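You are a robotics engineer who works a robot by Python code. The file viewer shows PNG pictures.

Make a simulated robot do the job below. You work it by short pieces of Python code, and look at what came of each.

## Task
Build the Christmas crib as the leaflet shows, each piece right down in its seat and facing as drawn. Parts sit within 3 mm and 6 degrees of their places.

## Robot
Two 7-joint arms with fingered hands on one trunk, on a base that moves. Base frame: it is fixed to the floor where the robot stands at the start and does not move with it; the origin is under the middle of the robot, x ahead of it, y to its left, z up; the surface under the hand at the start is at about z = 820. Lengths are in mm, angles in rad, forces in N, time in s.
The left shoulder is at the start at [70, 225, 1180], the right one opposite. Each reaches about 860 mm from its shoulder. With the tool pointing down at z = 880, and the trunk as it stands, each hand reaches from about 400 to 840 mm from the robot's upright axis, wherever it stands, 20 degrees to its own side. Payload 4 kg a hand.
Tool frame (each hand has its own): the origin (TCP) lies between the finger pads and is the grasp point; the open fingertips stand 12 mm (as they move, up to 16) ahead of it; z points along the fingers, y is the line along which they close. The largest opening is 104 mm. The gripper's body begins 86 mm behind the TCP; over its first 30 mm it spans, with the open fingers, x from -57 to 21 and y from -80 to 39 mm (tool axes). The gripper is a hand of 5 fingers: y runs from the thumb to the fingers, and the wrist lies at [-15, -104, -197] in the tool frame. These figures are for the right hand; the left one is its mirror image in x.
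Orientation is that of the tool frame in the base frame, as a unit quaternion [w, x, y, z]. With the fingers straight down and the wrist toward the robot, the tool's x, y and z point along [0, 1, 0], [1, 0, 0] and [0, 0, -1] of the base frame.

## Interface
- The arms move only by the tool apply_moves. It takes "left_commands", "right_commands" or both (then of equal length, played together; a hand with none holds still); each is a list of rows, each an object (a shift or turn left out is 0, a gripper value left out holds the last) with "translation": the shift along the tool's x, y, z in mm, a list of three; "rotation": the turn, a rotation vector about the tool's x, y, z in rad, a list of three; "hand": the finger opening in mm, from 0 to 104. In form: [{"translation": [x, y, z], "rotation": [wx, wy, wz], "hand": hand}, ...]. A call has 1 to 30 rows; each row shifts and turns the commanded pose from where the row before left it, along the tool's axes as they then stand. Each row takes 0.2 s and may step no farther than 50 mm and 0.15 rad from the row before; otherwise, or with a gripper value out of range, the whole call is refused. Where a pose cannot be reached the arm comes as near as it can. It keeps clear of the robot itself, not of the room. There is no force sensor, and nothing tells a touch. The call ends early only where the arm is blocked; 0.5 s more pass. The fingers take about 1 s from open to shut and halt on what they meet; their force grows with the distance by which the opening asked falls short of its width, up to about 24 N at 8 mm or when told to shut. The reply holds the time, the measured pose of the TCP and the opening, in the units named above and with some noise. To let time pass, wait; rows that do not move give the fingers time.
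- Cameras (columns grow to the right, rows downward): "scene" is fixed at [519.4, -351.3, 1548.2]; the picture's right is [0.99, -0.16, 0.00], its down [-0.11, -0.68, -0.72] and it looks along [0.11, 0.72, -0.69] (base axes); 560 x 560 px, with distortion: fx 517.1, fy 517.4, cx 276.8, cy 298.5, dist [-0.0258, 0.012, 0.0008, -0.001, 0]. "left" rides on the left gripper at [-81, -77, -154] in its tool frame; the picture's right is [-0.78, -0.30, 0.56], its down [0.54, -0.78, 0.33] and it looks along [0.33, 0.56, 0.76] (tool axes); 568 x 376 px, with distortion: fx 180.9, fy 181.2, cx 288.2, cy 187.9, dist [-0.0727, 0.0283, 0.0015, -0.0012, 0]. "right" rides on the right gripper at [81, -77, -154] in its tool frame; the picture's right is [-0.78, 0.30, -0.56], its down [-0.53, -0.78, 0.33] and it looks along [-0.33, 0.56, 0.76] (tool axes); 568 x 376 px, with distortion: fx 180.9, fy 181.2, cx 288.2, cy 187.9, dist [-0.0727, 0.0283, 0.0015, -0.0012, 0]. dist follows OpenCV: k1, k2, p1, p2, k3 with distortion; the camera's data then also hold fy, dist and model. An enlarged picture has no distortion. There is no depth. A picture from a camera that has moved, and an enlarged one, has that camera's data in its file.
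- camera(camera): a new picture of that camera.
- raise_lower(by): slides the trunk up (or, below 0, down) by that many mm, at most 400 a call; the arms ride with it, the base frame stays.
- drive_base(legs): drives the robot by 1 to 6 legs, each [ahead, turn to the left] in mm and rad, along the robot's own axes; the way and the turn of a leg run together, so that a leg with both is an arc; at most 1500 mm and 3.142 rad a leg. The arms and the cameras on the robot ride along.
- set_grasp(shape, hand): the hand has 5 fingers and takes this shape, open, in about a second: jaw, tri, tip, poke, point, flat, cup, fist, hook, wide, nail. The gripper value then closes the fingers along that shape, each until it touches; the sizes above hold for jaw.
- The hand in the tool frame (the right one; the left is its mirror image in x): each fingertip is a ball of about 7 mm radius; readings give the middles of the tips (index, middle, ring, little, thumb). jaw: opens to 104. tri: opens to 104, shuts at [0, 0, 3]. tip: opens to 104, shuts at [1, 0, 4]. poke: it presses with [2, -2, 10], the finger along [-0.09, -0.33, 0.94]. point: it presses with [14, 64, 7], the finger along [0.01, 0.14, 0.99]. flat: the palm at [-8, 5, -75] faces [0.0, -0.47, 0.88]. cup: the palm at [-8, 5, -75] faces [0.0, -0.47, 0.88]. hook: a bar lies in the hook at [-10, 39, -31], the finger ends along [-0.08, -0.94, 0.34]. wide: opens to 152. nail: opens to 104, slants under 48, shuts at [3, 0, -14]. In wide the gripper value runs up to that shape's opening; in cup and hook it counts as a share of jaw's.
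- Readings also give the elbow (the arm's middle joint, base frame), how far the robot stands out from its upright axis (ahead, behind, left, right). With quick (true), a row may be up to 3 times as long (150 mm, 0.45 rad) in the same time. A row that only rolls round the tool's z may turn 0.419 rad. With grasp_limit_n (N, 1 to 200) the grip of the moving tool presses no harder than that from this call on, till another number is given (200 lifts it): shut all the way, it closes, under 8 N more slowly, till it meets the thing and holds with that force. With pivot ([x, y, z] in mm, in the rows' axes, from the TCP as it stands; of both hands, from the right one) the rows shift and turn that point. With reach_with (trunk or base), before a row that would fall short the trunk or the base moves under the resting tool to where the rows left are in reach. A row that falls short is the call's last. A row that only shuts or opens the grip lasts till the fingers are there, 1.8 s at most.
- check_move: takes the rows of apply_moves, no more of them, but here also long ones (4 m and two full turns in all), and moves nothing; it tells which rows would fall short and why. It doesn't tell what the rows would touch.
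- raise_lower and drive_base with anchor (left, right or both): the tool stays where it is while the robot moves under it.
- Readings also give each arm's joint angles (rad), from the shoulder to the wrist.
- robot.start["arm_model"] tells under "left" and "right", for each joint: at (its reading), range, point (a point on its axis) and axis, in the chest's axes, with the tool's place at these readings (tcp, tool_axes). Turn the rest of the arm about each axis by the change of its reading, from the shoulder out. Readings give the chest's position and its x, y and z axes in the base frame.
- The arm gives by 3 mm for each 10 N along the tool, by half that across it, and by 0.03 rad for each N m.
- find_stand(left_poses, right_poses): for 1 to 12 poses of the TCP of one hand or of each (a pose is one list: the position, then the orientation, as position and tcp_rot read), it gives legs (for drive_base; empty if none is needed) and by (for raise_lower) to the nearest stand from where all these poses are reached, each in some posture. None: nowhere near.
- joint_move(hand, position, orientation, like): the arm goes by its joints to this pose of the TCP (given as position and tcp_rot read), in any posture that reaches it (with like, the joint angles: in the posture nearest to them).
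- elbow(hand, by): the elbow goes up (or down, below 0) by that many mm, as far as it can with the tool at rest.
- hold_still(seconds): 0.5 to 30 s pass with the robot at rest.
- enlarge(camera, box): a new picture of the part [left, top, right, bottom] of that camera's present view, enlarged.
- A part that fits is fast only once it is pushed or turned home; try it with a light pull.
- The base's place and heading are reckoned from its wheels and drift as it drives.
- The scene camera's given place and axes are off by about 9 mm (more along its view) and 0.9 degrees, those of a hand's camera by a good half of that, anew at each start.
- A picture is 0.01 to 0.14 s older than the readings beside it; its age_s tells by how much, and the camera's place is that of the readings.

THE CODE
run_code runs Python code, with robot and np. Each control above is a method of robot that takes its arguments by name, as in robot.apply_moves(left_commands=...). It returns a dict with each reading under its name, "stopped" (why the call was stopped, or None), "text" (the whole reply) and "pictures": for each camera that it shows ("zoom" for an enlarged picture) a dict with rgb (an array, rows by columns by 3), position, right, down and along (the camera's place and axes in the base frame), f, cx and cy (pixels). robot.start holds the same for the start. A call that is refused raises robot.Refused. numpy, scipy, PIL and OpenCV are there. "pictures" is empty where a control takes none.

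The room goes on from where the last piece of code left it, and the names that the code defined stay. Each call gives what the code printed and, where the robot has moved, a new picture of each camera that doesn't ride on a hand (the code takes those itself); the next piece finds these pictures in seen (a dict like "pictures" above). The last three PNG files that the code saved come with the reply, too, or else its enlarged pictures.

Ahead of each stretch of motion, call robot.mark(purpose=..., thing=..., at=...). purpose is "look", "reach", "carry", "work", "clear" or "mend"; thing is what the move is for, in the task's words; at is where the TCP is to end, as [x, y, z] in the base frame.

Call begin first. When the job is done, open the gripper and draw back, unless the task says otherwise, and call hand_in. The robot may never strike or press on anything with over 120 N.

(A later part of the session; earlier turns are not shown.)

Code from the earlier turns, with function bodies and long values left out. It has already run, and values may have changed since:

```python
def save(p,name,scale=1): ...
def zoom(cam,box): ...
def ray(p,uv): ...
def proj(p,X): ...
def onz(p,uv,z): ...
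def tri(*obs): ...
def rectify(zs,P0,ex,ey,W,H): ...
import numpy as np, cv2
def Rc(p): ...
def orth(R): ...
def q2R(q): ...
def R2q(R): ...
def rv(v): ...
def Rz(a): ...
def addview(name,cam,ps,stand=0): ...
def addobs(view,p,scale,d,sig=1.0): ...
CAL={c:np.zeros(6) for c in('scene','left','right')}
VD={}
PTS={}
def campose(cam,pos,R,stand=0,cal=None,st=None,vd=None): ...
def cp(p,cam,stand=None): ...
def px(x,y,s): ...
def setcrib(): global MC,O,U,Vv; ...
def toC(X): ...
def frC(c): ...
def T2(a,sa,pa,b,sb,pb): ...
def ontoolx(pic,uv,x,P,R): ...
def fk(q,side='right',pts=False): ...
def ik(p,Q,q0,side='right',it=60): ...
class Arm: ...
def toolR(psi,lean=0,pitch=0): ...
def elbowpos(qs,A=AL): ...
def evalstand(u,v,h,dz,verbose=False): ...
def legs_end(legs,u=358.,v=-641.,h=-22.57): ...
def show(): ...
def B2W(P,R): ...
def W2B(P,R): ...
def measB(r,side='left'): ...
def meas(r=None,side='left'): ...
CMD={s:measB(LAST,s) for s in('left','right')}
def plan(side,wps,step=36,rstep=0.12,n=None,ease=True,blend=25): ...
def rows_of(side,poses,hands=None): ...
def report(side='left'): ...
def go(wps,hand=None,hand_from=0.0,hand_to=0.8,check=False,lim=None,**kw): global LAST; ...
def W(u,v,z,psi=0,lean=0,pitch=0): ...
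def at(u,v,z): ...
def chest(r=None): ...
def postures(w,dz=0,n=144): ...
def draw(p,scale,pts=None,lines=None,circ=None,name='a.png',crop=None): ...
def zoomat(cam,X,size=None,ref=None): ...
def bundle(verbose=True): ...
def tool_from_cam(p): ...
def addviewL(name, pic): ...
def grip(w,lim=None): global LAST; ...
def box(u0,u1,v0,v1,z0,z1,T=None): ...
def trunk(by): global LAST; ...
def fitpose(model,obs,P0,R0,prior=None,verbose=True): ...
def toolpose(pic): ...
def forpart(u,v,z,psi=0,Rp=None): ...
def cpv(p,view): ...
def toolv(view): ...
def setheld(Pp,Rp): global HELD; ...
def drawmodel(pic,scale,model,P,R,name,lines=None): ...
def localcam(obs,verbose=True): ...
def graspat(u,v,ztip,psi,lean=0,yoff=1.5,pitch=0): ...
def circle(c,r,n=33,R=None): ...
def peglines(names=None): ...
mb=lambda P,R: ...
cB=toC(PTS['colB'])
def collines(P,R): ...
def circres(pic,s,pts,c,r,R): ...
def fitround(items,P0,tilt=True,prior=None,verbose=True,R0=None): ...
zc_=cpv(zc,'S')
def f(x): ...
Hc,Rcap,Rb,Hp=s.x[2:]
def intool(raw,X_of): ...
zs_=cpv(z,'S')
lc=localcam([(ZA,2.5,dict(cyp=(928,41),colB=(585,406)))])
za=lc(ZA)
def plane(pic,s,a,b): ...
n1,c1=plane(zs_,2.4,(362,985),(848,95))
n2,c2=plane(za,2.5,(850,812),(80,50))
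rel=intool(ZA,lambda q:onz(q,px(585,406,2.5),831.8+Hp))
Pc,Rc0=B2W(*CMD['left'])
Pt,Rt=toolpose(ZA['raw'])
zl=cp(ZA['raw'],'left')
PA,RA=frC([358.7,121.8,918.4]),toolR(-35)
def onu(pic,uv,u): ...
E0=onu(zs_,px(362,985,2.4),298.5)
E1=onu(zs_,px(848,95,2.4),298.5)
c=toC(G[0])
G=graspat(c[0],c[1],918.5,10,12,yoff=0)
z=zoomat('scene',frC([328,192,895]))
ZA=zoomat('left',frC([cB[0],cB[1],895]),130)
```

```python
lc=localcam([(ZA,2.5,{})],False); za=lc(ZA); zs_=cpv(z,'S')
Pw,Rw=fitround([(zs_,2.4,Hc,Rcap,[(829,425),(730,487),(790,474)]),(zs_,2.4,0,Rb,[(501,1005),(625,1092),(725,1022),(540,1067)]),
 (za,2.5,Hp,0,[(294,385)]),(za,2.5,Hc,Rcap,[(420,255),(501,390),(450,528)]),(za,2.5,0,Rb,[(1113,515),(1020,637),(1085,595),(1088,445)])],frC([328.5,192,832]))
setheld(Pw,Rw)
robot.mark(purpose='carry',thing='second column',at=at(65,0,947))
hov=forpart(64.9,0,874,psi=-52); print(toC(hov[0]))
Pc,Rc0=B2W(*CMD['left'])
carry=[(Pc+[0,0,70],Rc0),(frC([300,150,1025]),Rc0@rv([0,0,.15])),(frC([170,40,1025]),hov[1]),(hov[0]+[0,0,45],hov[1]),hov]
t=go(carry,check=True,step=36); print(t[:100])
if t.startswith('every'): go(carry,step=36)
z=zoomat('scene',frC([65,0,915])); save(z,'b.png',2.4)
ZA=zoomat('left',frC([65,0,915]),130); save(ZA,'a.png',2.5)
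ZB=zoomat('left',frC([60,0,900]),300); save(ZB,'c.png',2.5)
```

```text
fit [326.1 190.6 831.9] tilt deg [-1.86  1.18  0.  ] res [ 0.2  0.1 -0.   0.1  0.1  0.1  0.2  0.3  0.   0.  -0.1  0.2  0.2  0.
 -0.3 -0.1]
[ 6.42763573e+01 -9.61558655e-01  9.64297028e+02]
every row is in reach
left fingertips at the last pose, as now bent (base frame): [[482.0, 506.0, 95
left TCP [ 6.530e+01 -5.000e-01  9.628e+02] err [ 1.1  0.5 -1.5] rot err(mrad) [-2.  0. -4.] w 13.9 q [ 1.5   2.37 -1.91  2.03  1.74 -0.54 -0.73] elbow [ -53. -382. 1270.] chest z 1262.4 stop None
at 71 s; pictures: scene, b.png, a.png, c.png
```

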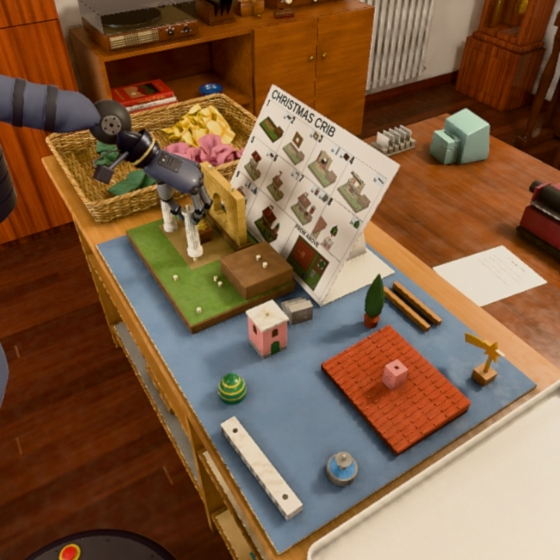

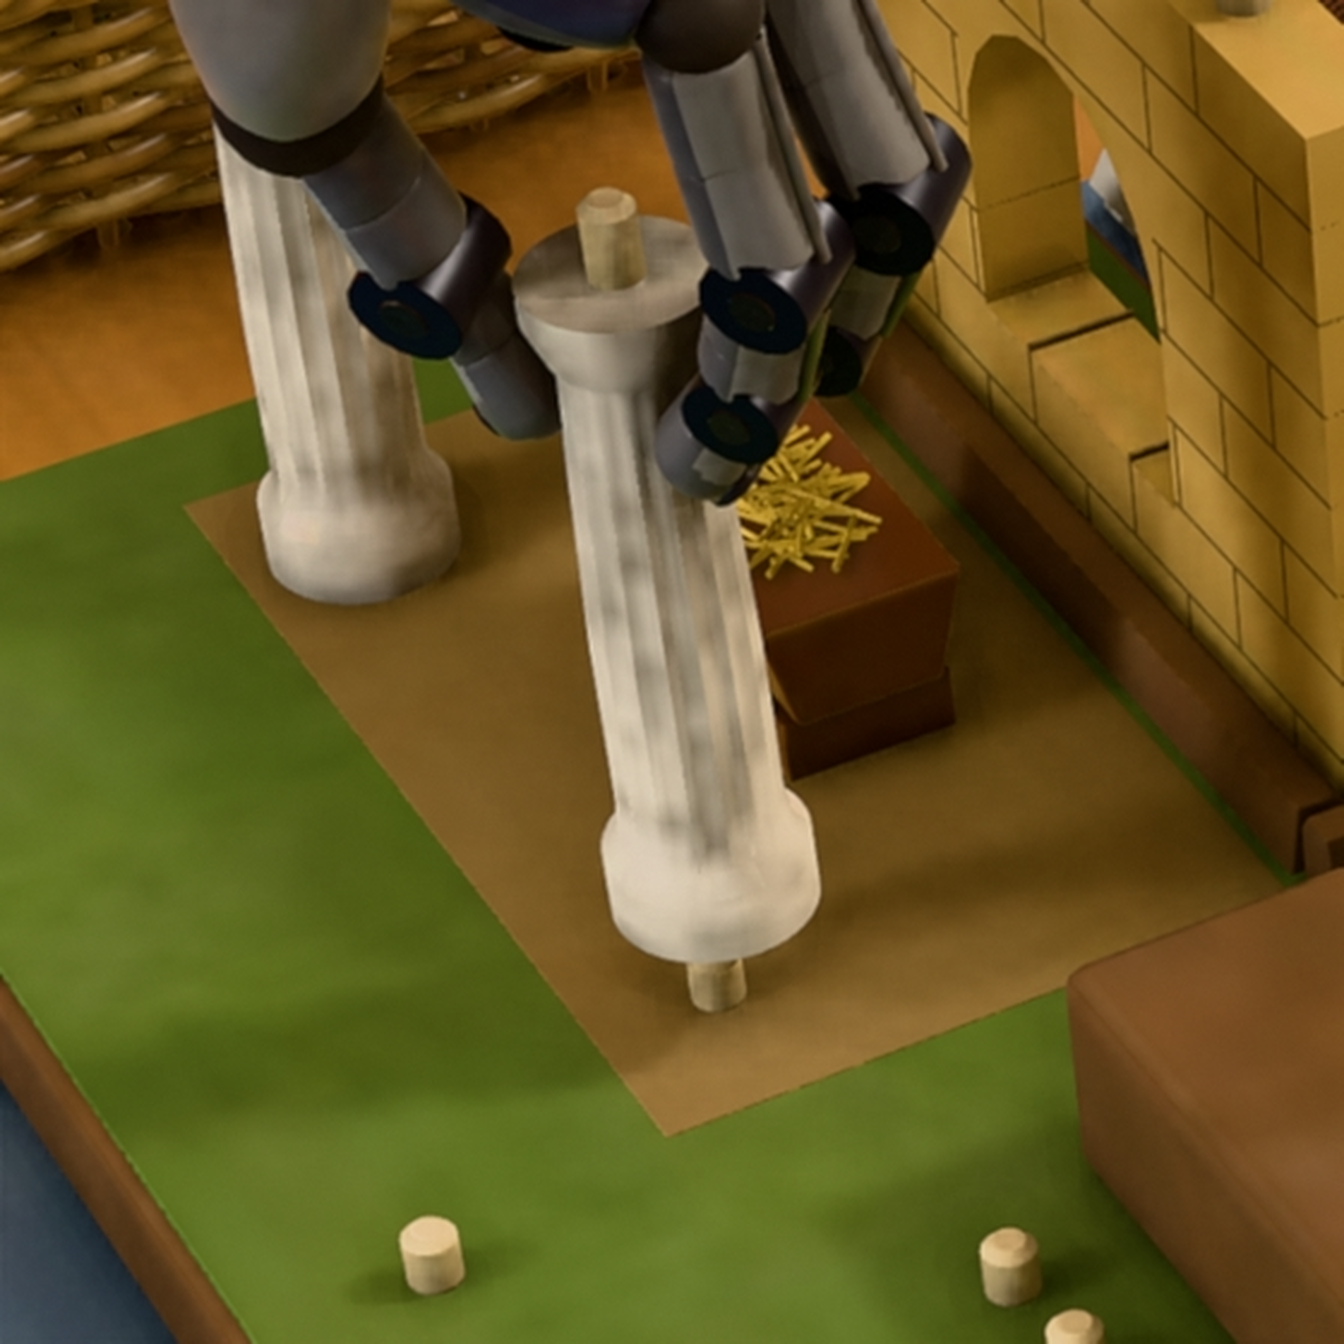

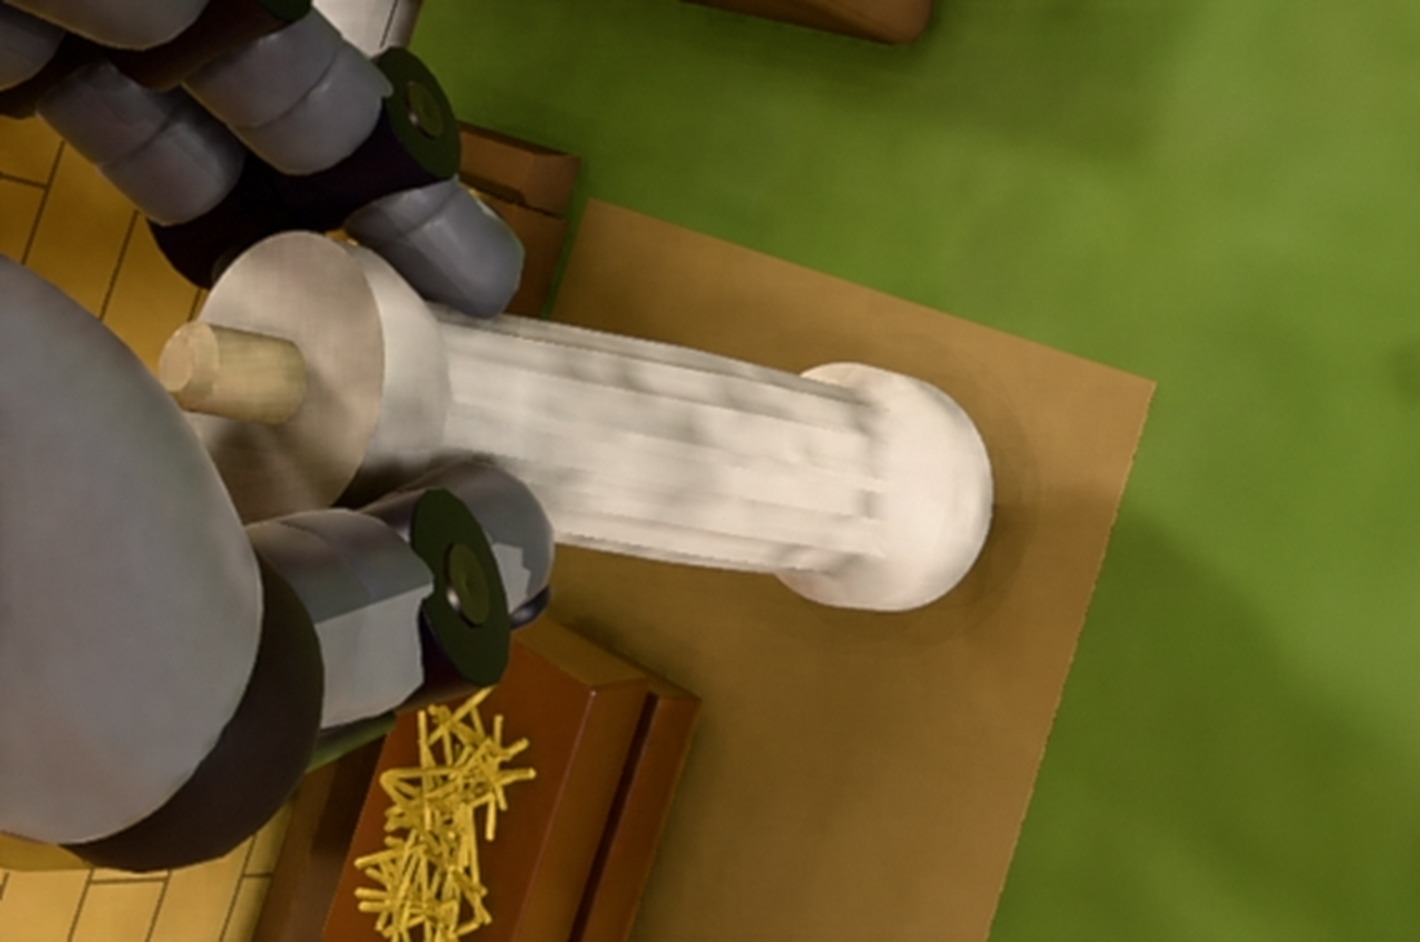

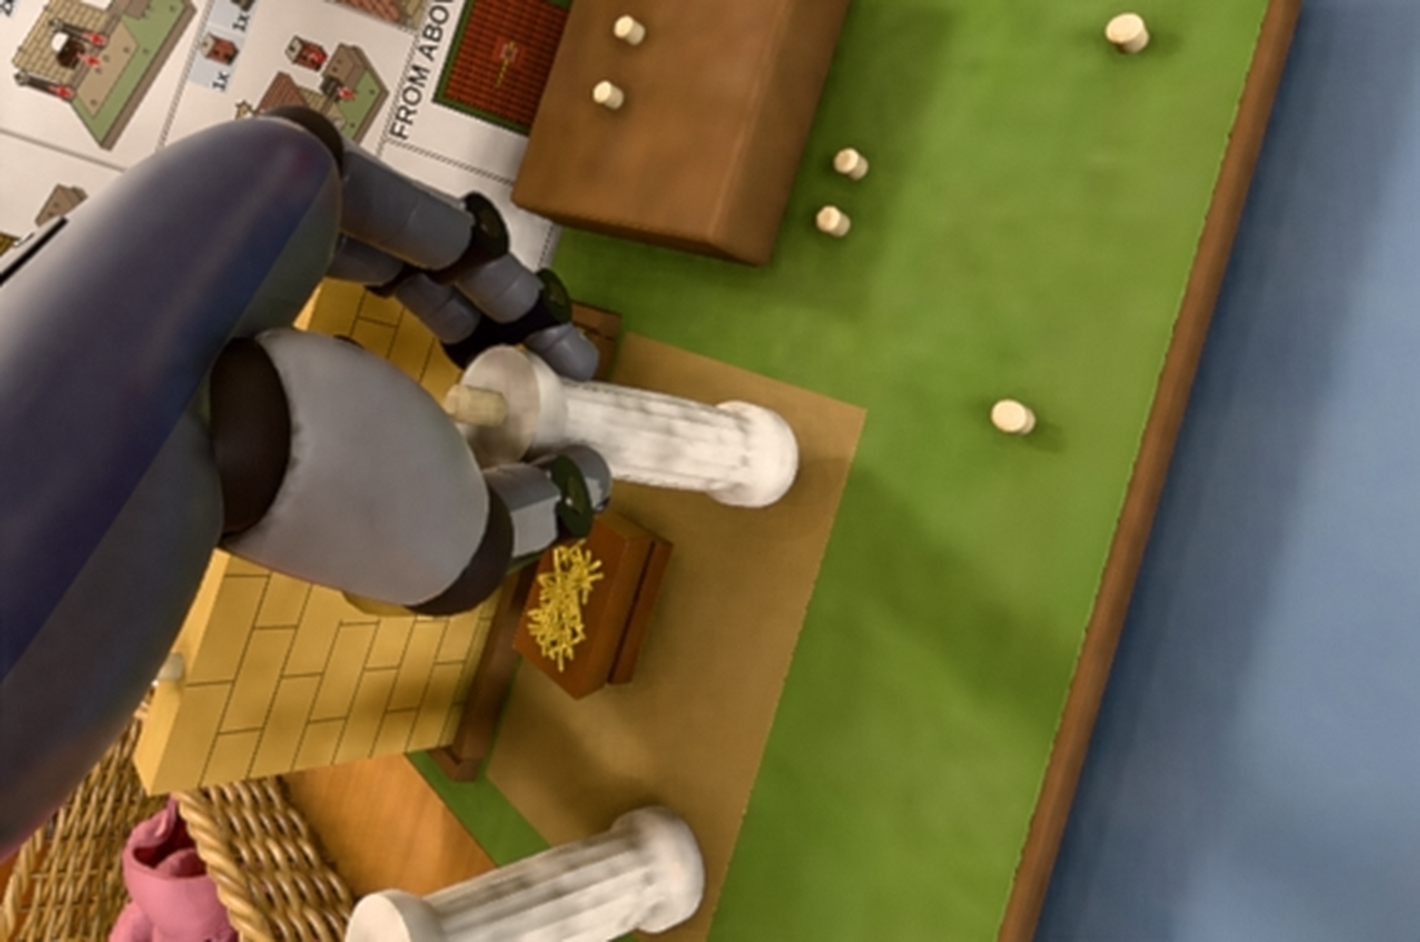

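```python
lc=localcam([(ZA,2.5,dict(sandFR=(1156,383),sandBR=(590,198))),(ZB,2.5,dict(sandBL=(487,775),pFou=(1006,414),pStL=(826,217),pStR=(844,159),pTree=(1121,28),pToL=(600,92),pToR=(621,26)))]); za=lc(ZA); zs_=cpv(z,'S')
Pw,Rw=fitround([(zs_,2.4,Hp,0,[(605,198)]),(zs_,2.4,Hc,Rcap,[(513,285),(545,324),(605,333),(545,237),(665,217)]),(zs_,2.4,0,Rb,[(610,915),(645,951),(705,963),(780,945),(818,900)]),
 (za,2.5,Hp,0,[(178,360)]),(za,2.5,Hc,Rcap,[(302,231),(384,360),(345,487),(232,265)]),(za,2.5,0,Rb,[(993,490),(895,611),(965,570),(965,418)])],frC([65,0,874]))
print('left column'); fitround([(zs_,2.4,0,Rb,[(268,565),(300,594),(350,604),(420,588),(456,555)]),(lc(ZB),2.5,0,Rb,[(705,870),(690,915),(690,830)])],frC([-65,0,856.5]),tilt=False)
setheld(Pw,Rw)
go([forpart(64.9,-0.1,870),forpart(64.9,-0.1,860.8)],step=3.5,blend=1.5)
z=zoomat('scene',frC([65,0,915])); draw(cpv(z,'S'),2.4,lines=collines(frC([64.9,-0.1,860.8]),MC),name='b.png');
```

```text
cam [ 0.4  0.3 -0.4  1.8  0.1 -0.5] res [-0.2  0.  -0.7 -0.3 -0.  -0.1  0.3  0.   0.1  0.   0.   0.  -0.1 -0.2
  0.3  0.1  0.3  0.5]
fit [ 65.5   1.2 875.1] tilt deg [ 0.58 -0.08  0.  ] res [ 0.   0.3 -0.1  0.1 -0.2  0.1  0.2  0.2  0.1  0.1  0.3 -0.1 -0.1  0.2
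  0.   0.1  0.1 -0.2  0.1 -0.1 -0.3 -0.4]
left column
fit [-6.420e+01 -4.000e-01  8.574e+02] tilt deg [ 0.  0. -0.] res [ 0.1 -0.   0.1  0.1 -0.1  0.3 -0.3 -0.3]
left TCP [ 63.8  -1.7 949.5] err [ 0.  -0.3 -0.5] rot err(mrad) [ 1.  5. -4.] w 13.9 q [ 1.5   2.35 -1.96  2.01  1.72 -0.51 -0.73] elbow [ -56. -374. 1271.] chest z 1262.4 stop None
at 72 s; pictures: scene, b.png
```

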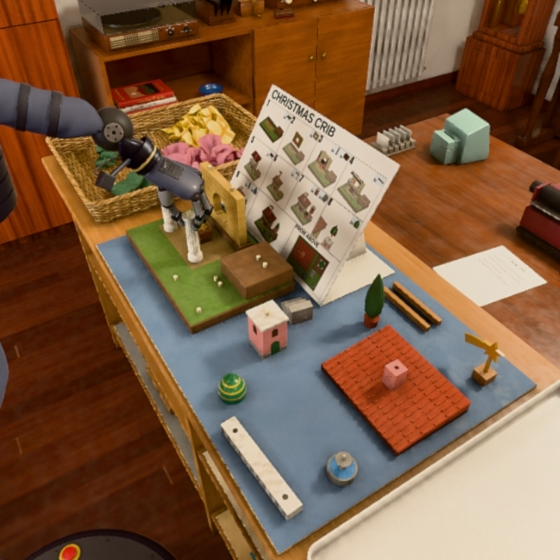

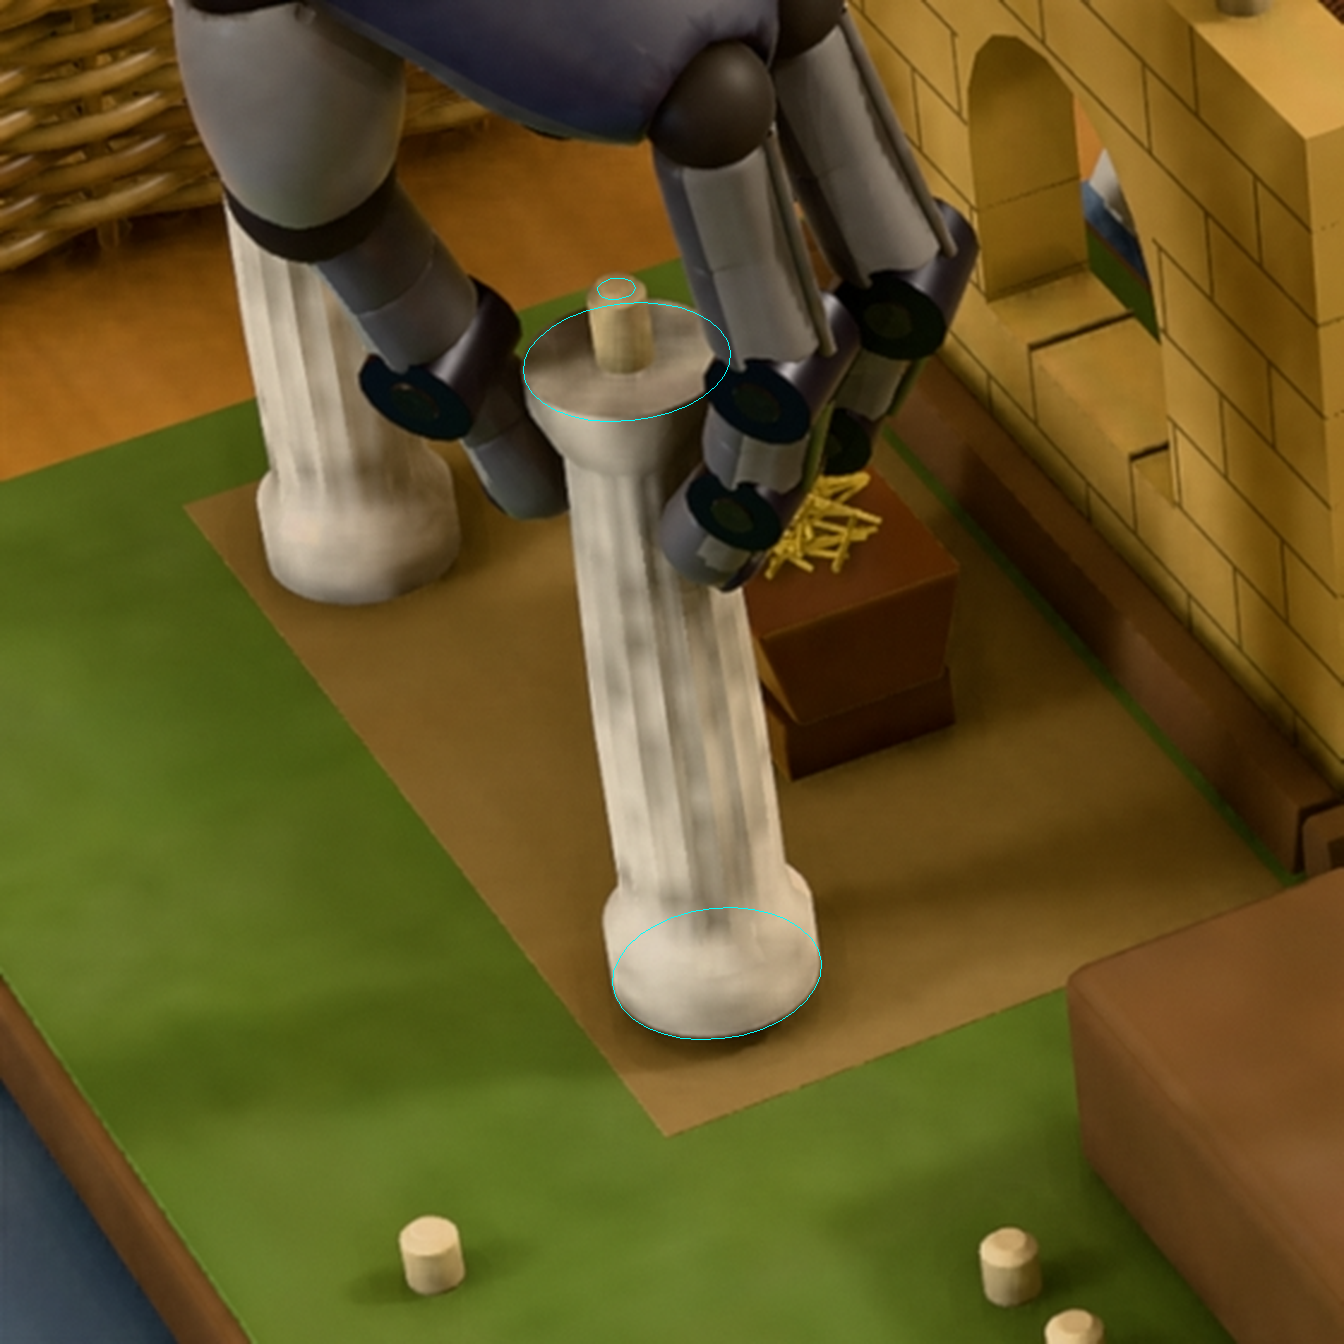

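```python
go([forpart(64.9,-0.1,854.6)],n=3)
z=zoomat('scene',frC([65,0,915])); draw(cpv(z,'S'),2,lines=collines(frC([64.9,-0.1,856.5]),MC),name='c.png');
robot.mark(purpose='clear',thing='second column',at=at(65,-3,1010))
grip(46)
Pc,Rc0=B2W(*CMD['left'])
bc=toC((PTS['bhL']+PTS['bhR'])/2); d=toC(PTS['bhR'])-toC(PTS['bhL']); psb=np.degrees(np.arctan2(d[1],d[0])); print(bc,psb,np.linalg.norm(d))
G=graspat(bc[0],bc[1],843.3,psb,0,yoff=0.8)
path=[(Pc+[0,0,70],Rc0),W(280,70,1005,-15,4),W(470,-50,965,2),(G[0]+[0,0,70],G[1]),(G[0]+[0,0,35],G[1])]
t=go(path+[G],check=True,step=38); print(t[:200])
robot.mark(purpose='reach',thing='beam',at=at(*toC(G[0])))
if t.startswith('every'): go(path,step=38)
z=zoomat('scene',frC([528,-117,860]),170); draw(z,2.4,pts=[PTS[k] for k in('b1','b2','b3','b4','bhL','bhR')],name='b.png')
ZA=zoomat('left',frC([540,-117,850]),300); draw(ZA,2.5,pts=[PTS[k] for k in('b1','b2','b3','b4','bhL','bhR')],name='a.png');
```

```text
left TCP [ 64.9  -1.9 944.7] err [ 1.1 -0.6  0.9] rot err(mrad) [ 3.  6. -4.] w 14.0 q [ 1.51  2.34 -1.97  2.    1.71 -0.49 -0.73] elbow [ -54. -372. 1271.] chest z 1263.5 stop None
left TCP [ 64.3  -1.  942.6] err [ 0.5  0.3 -1.2] rot err(mrad) [ 1.  5. -4.] w 45.6 q [ 1.51  2.34 -1.98  2.    1.71 -0.49 -0.73] elbow [ -55. -373. 1270.] chest z 1262.2 stop None
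[[-8.0, 29.7, 3.6], [9.4, 29.6, 2.9], [24.6, -6.9, -55.6], [36.5, -9.0, -62.3], [0.6, -30.1, 3.3]]
[ 528.52210668 -117.3871283   849.12909716] 4.050836559033279 130.18941996608334
every row is in reach
left fingertips at the last pose, as now bent (base frame): [[576.0, 51.0, 842.0], [568.0, 66.0, 843.0], [528.0, 64.0, 902.0], [522.0, 73.0, 908.0], [519.0, 32.0, 843.0]]
left TCP [ 528.9 -117.2  880.2] err [ 0.4 -0.6 -1.8] rot err(mrad) [ 0.  3. -8.] w 45.9 q [ 1.16  0.56 -1.87  2.2   0.54 -1.87  2.38] elbow [ 290.  -25. 1146.] chest z 1265.7 stop None
at 79 s; pictures: scene, c.png, b.png, a.png
```

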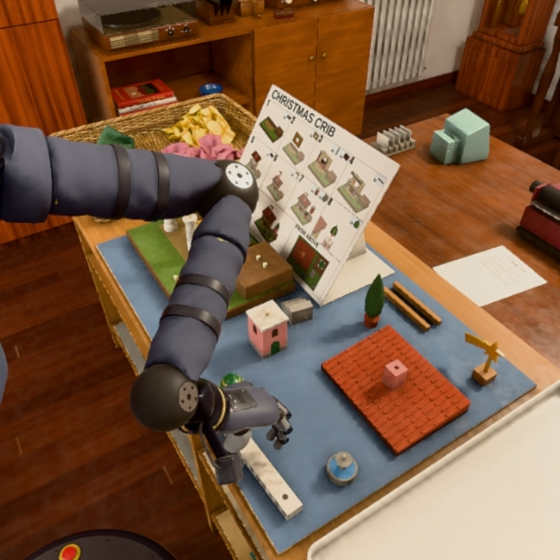

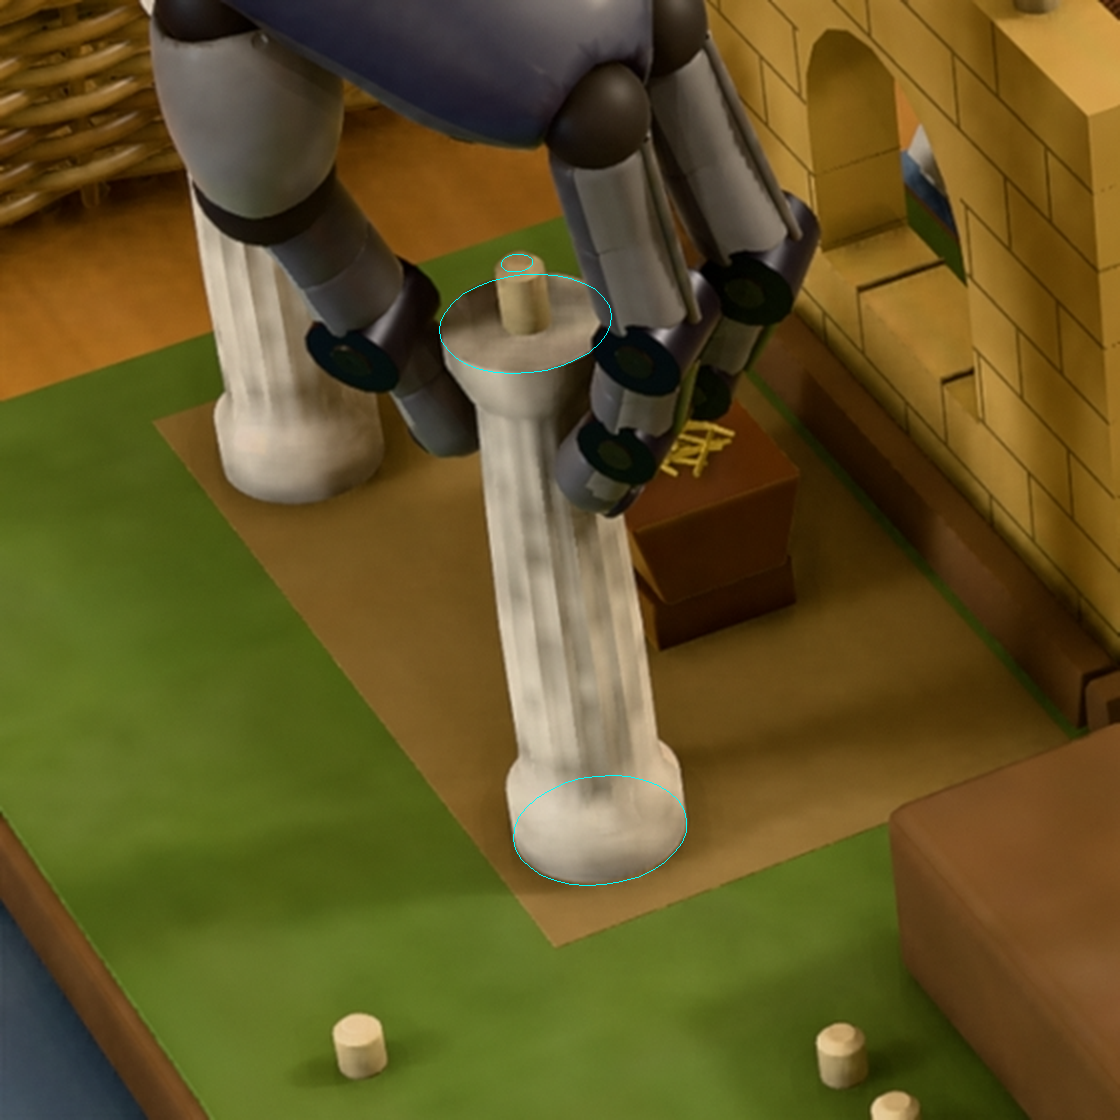

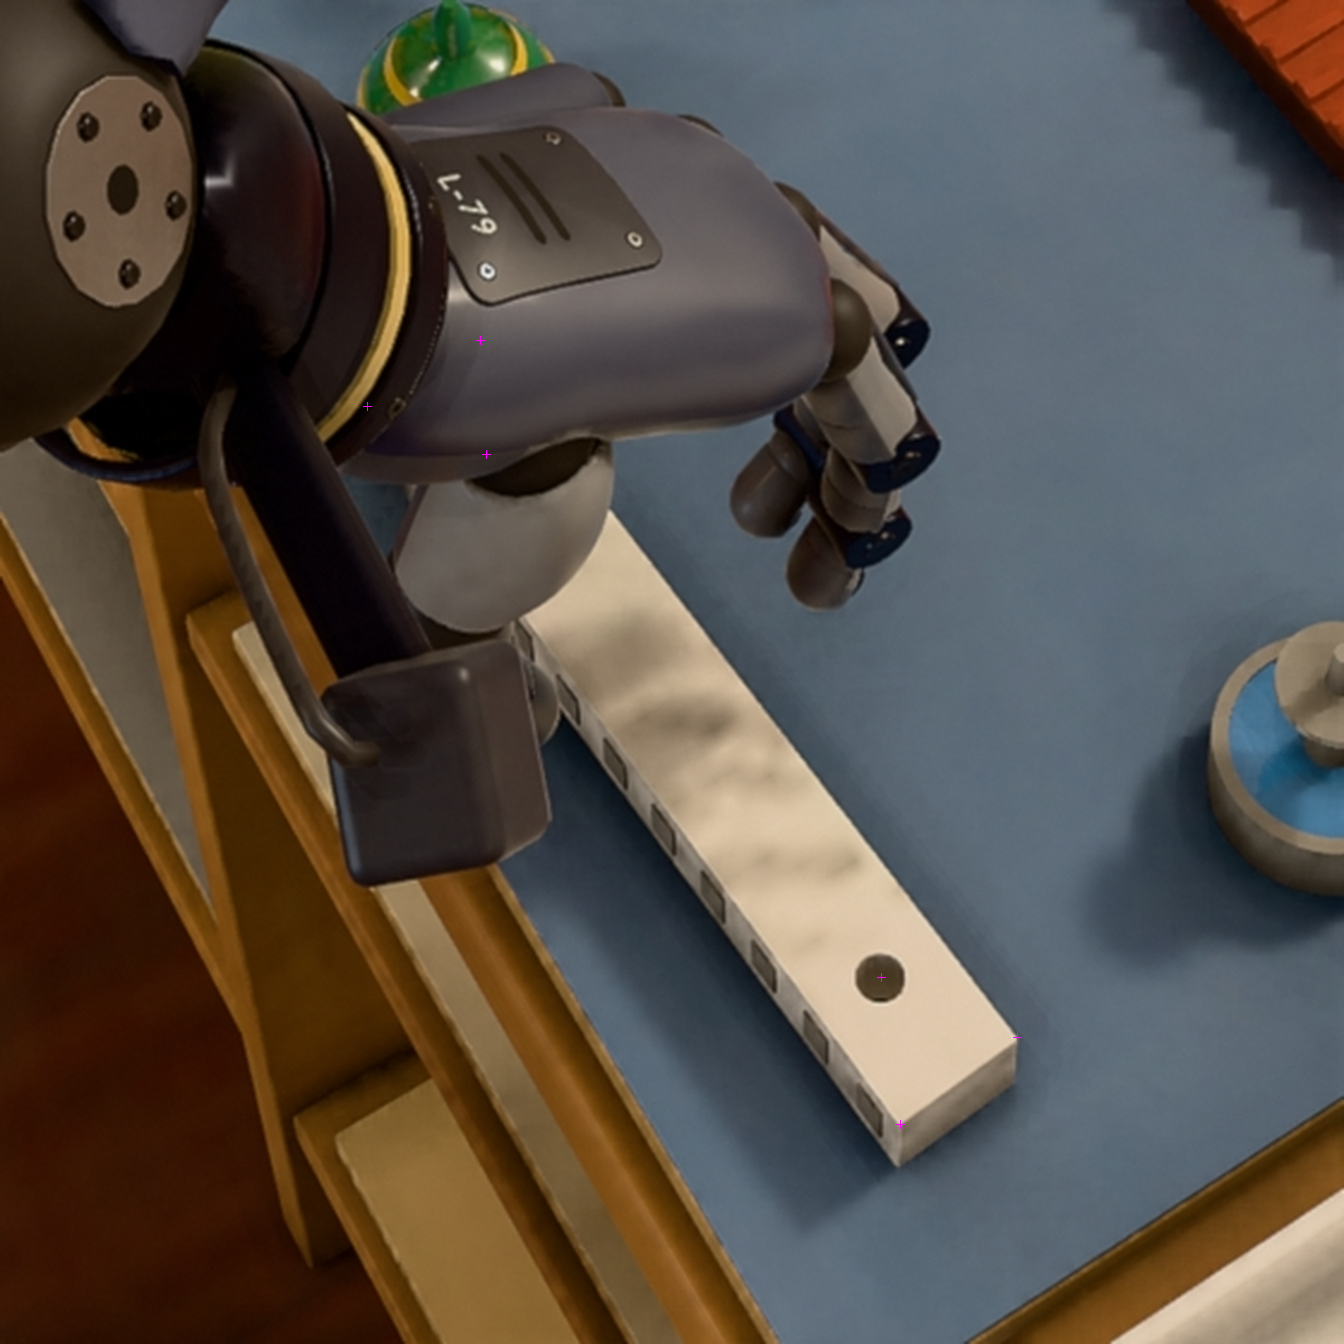

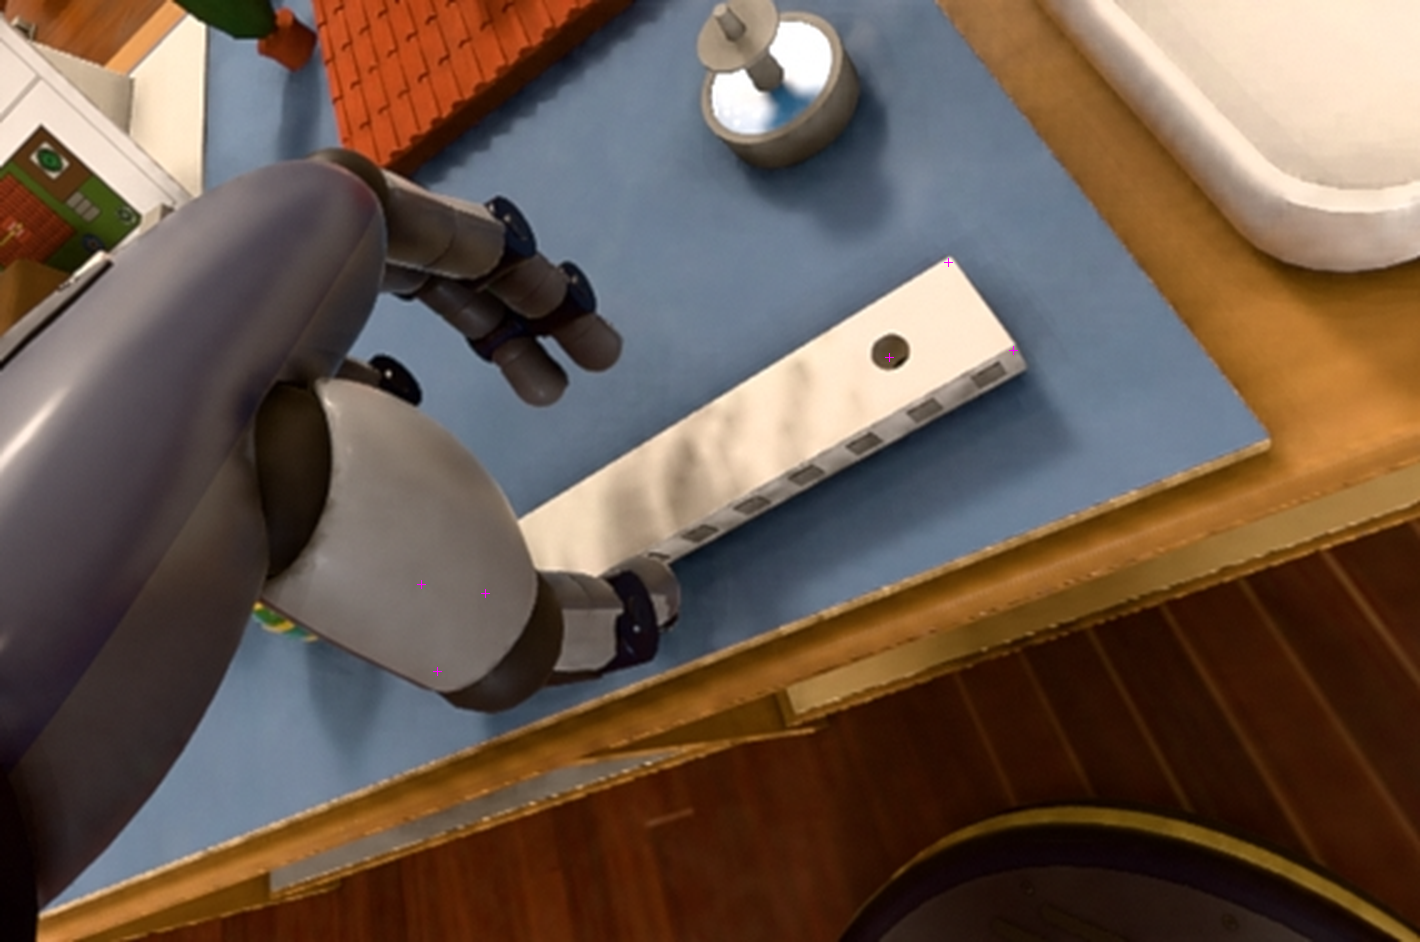

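```python
addviewL('L7',ZA['raw']); addobs('L7',ZA['raw'],2.5,dict(b3=(1016,346),b4=(951,257),bhR=(890,351),fou=(719,10)))
addobs('S',z['raw'],2.4,dict(b3=(900,1127),b4=(1017,1039),bhR=(880,977)))
sol=bundle(False); setcrib(); print({c:np.round(CAL[c],1) for c in CAL},np.round(VD['L7'],1))
for k in('b1','b2','b3','b4','bhL','bhR','pColL','pColR','matBR'): print(k,np.round(toC(PTS[k]),1),end='; ')
zs_=cpv(z,'S'); print('hole dia',np.linalg.norm(onz(zs_,px(855.5,977,2.4),849)-onz(zs_,px(904.5,977,2.4),849)), 'foot',T2(zs_,2.4,(899,1167),cpv(ZA,'L7'),2.5,(1026,367)))
bc=toC((PTS['bhL']+PTS['bhR'])/2)
G=graspat(bc[0]-0.5,bc[1]+0.3,843.3,psb+0.3,0,yoff=0.8)
go([G],step=13)
grip(0,18)
z=zoomat('scene',frC([560,-117,850]),120); save(z,'b.png',2.4)
ZA=zoomat('left',frC([560,-117,850]),220); save(ZA,'a.png',2.5)
```

```text
{'scene': array([-1.9, -7.4, 11.3, -5.8, -7. , -0.3]), 'left': array([-1. , -0.7, -2.4,  1.2, -3.2, -5.6]), 'right': array([-3.5,  1.1,  3.3,  1.2, -0.8, -3.1])} [-0.4  0.2 -0.1  0.1  0.7  0.4]
b1 [ 439.7 -110.6  849.1]; b2 [ 441.5 -136.7  849.1]; b3 [ 617.2 -124.1  849.1]; b4 [615.1 -98.4 849.1]; bhL [ 463.5 -122.   849.1]; bhR [ 593.3 -112.8  849.1]; pColL [-64.9  -0.  864.6]; pColR [ 64.9  -0.  864.6]; matBR [647.3 361.  831.9]; hole dia 8.661887306061487 foot (array([ 616.8, -123.7,  831.4]), [0.16, 0.16])
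left TCP [ 528.4 -118.4  845.5] err [ 0.6 -2.1 -1.5] rot err(mrad) [ 2.  1. -3.] w 45.9 q [ 1.12  0.55 -1.91  2.12  0.49 -1.81  2.4 ] elbow [ 292.  -31. 1131.] chest z 1263.1 stop None
left TCP [ 528.4 -117.   846.5] err [ 0.6 -0.7 -0.5] rot err(mrad) [ 2.  1. -3.] w 23.8 q [ 1.12  0.55 -1.91  2.12  0.49 -1.81  2.4 ] elbow [ 290.  -33. 1133.] chest z 1263.1 stop None
[[-9.4, 18.0, 2.5], [8.5, 18.4, 3.3], [24.8, -6.8, -58.2], [36.1, -8.0, -63.1], [0.4, -17.9, 2.8]]
at 82 s; pictures: scene, b.png, a.png
```

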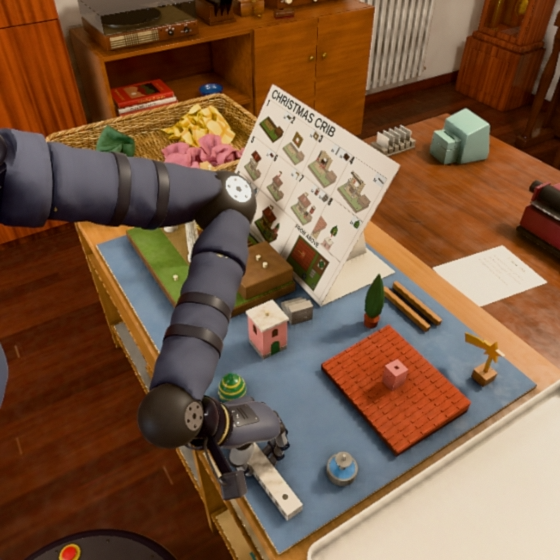

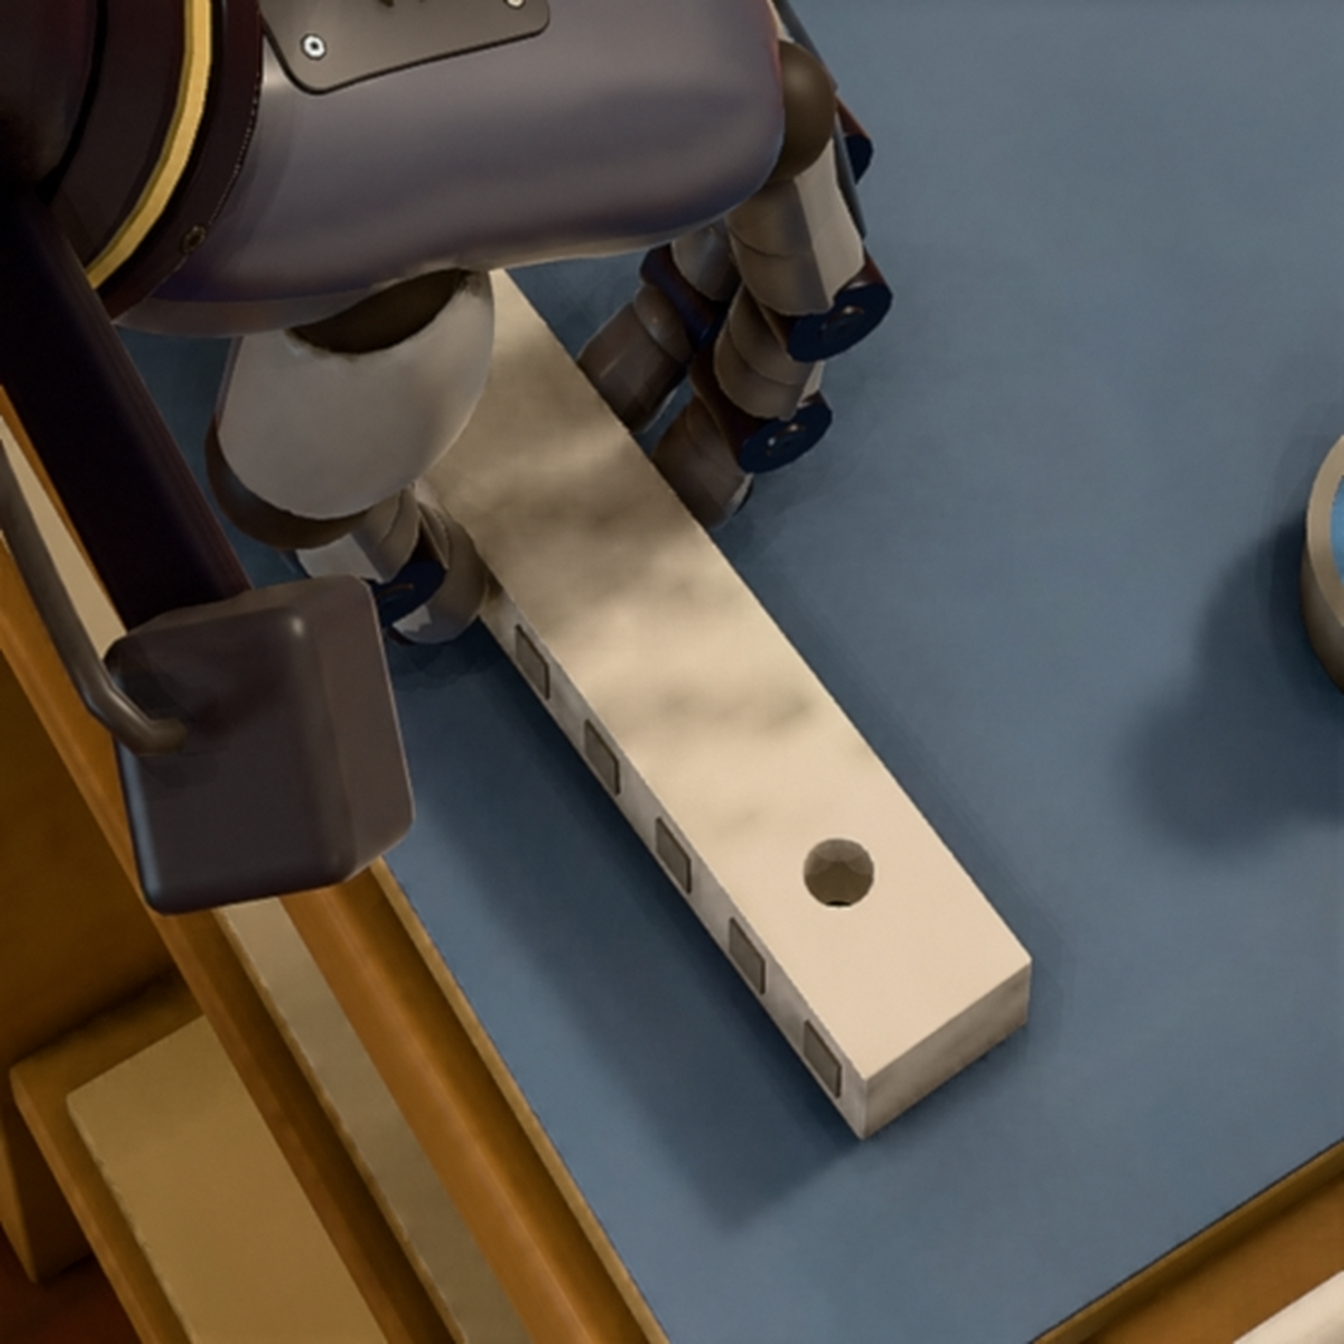

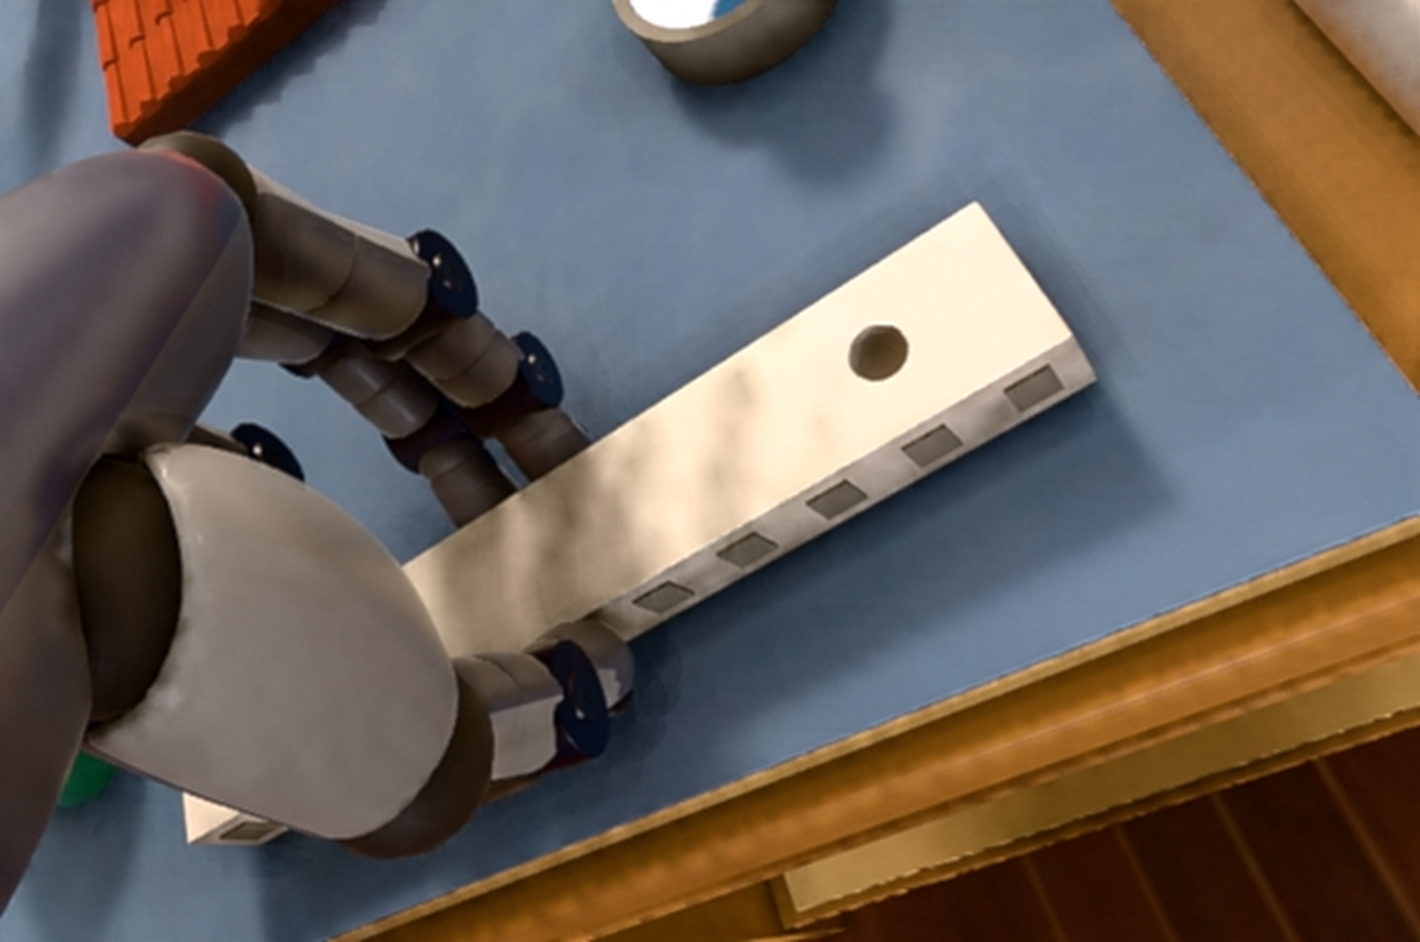

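```python
BM=dict(b1=(-88,13,17.6),b2=(-88,-13,17.6),b3=(88,-13,17.6),b4=(88,13,17.6),b3b=(88,-13,0),b4b=(88,13,0),b2b=(-88,-13,0),hR=(65,0,17.6),hL=(-65,0,17.6))
lc=localcam([(ZA,2.5,{})],False); za=lc(ZA); zs_=cpv(z,'S')
Pw,Rw=fitpose(BM,[(za,2.5,dict(b4=(976,201),b3=(1073,338),b3b=(1097,380),hR=(878,352),b2=(188,843),b2b=(263,845))),(zs_,2.4,dict(b3=(865,1078),b4=(1031,958),b3b=(863,1139),b4b=(1027,1020),hR=(839,873)))],frC([528,-117,831.5]),MC@Rz(.07))
setheld(Pw,Rw)
robot.mark(purpose='carry',thing='beam',at=at(0,0,978))
hov=forpart(0,0,984); print(toC(hov[0]))
Pc,Rc0=B2W(*CMD['left'])
carry=[(Pc+[0,0,80],Rc0),(frC([450,-30,990]),hov[1]),(frC([290,55,1020]),hov[1]),(frC([130,25,1035]),hov[1]),(hov[0]+[0,0,35],hov[1]),hov]
t=go(carry,check=True,step=36); print(t[:100])
if t.startswith('every'): go(carry,step=36)
z=zoomat('scene',frC([0,0,980])); save(z,'b.png',2.4)
ZA=zoomat('left',frC([25,0,985]),260); save(ZA,'a.png',2.5)
ZB=zoomat('left',frC([70,0,900]),380); save(ZB,'c.png',2.5)
```

```text
fit [ 527.8 -117.1  831.6] rot deg [-0.84  0.26  3.99] res mm [ 0.5  0.4  0.4  0.   0.5  0.3  0.5  0.4  0.4 -0.  -0.4  0.   0.1 -0.3
  0.5 -0.4 -0.1 -0.2  0.2 -0.3  0.1 -0.8]
[1.10835250e-02 5.61118703e-01 9.99414330e+02]
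every row is in reach
left fingertips at the last pose, as now bent (base frame): [[469.0, 575.0, 99
left TCP [2.000e-01 2.000e-01 9.987e+02] err [ 0.2 -0.4 -0.7] rot err(mrad) [ 2. -1. -5.] w 21.0 q [ 1.52  2.45 -1.8   2.02  1.32 -0.67  0.27] elbow [ -48. -411. 1273.] chest z 1265.8 stop None
at 87 s; pictures: scene, b.png, a.png, c.png
```

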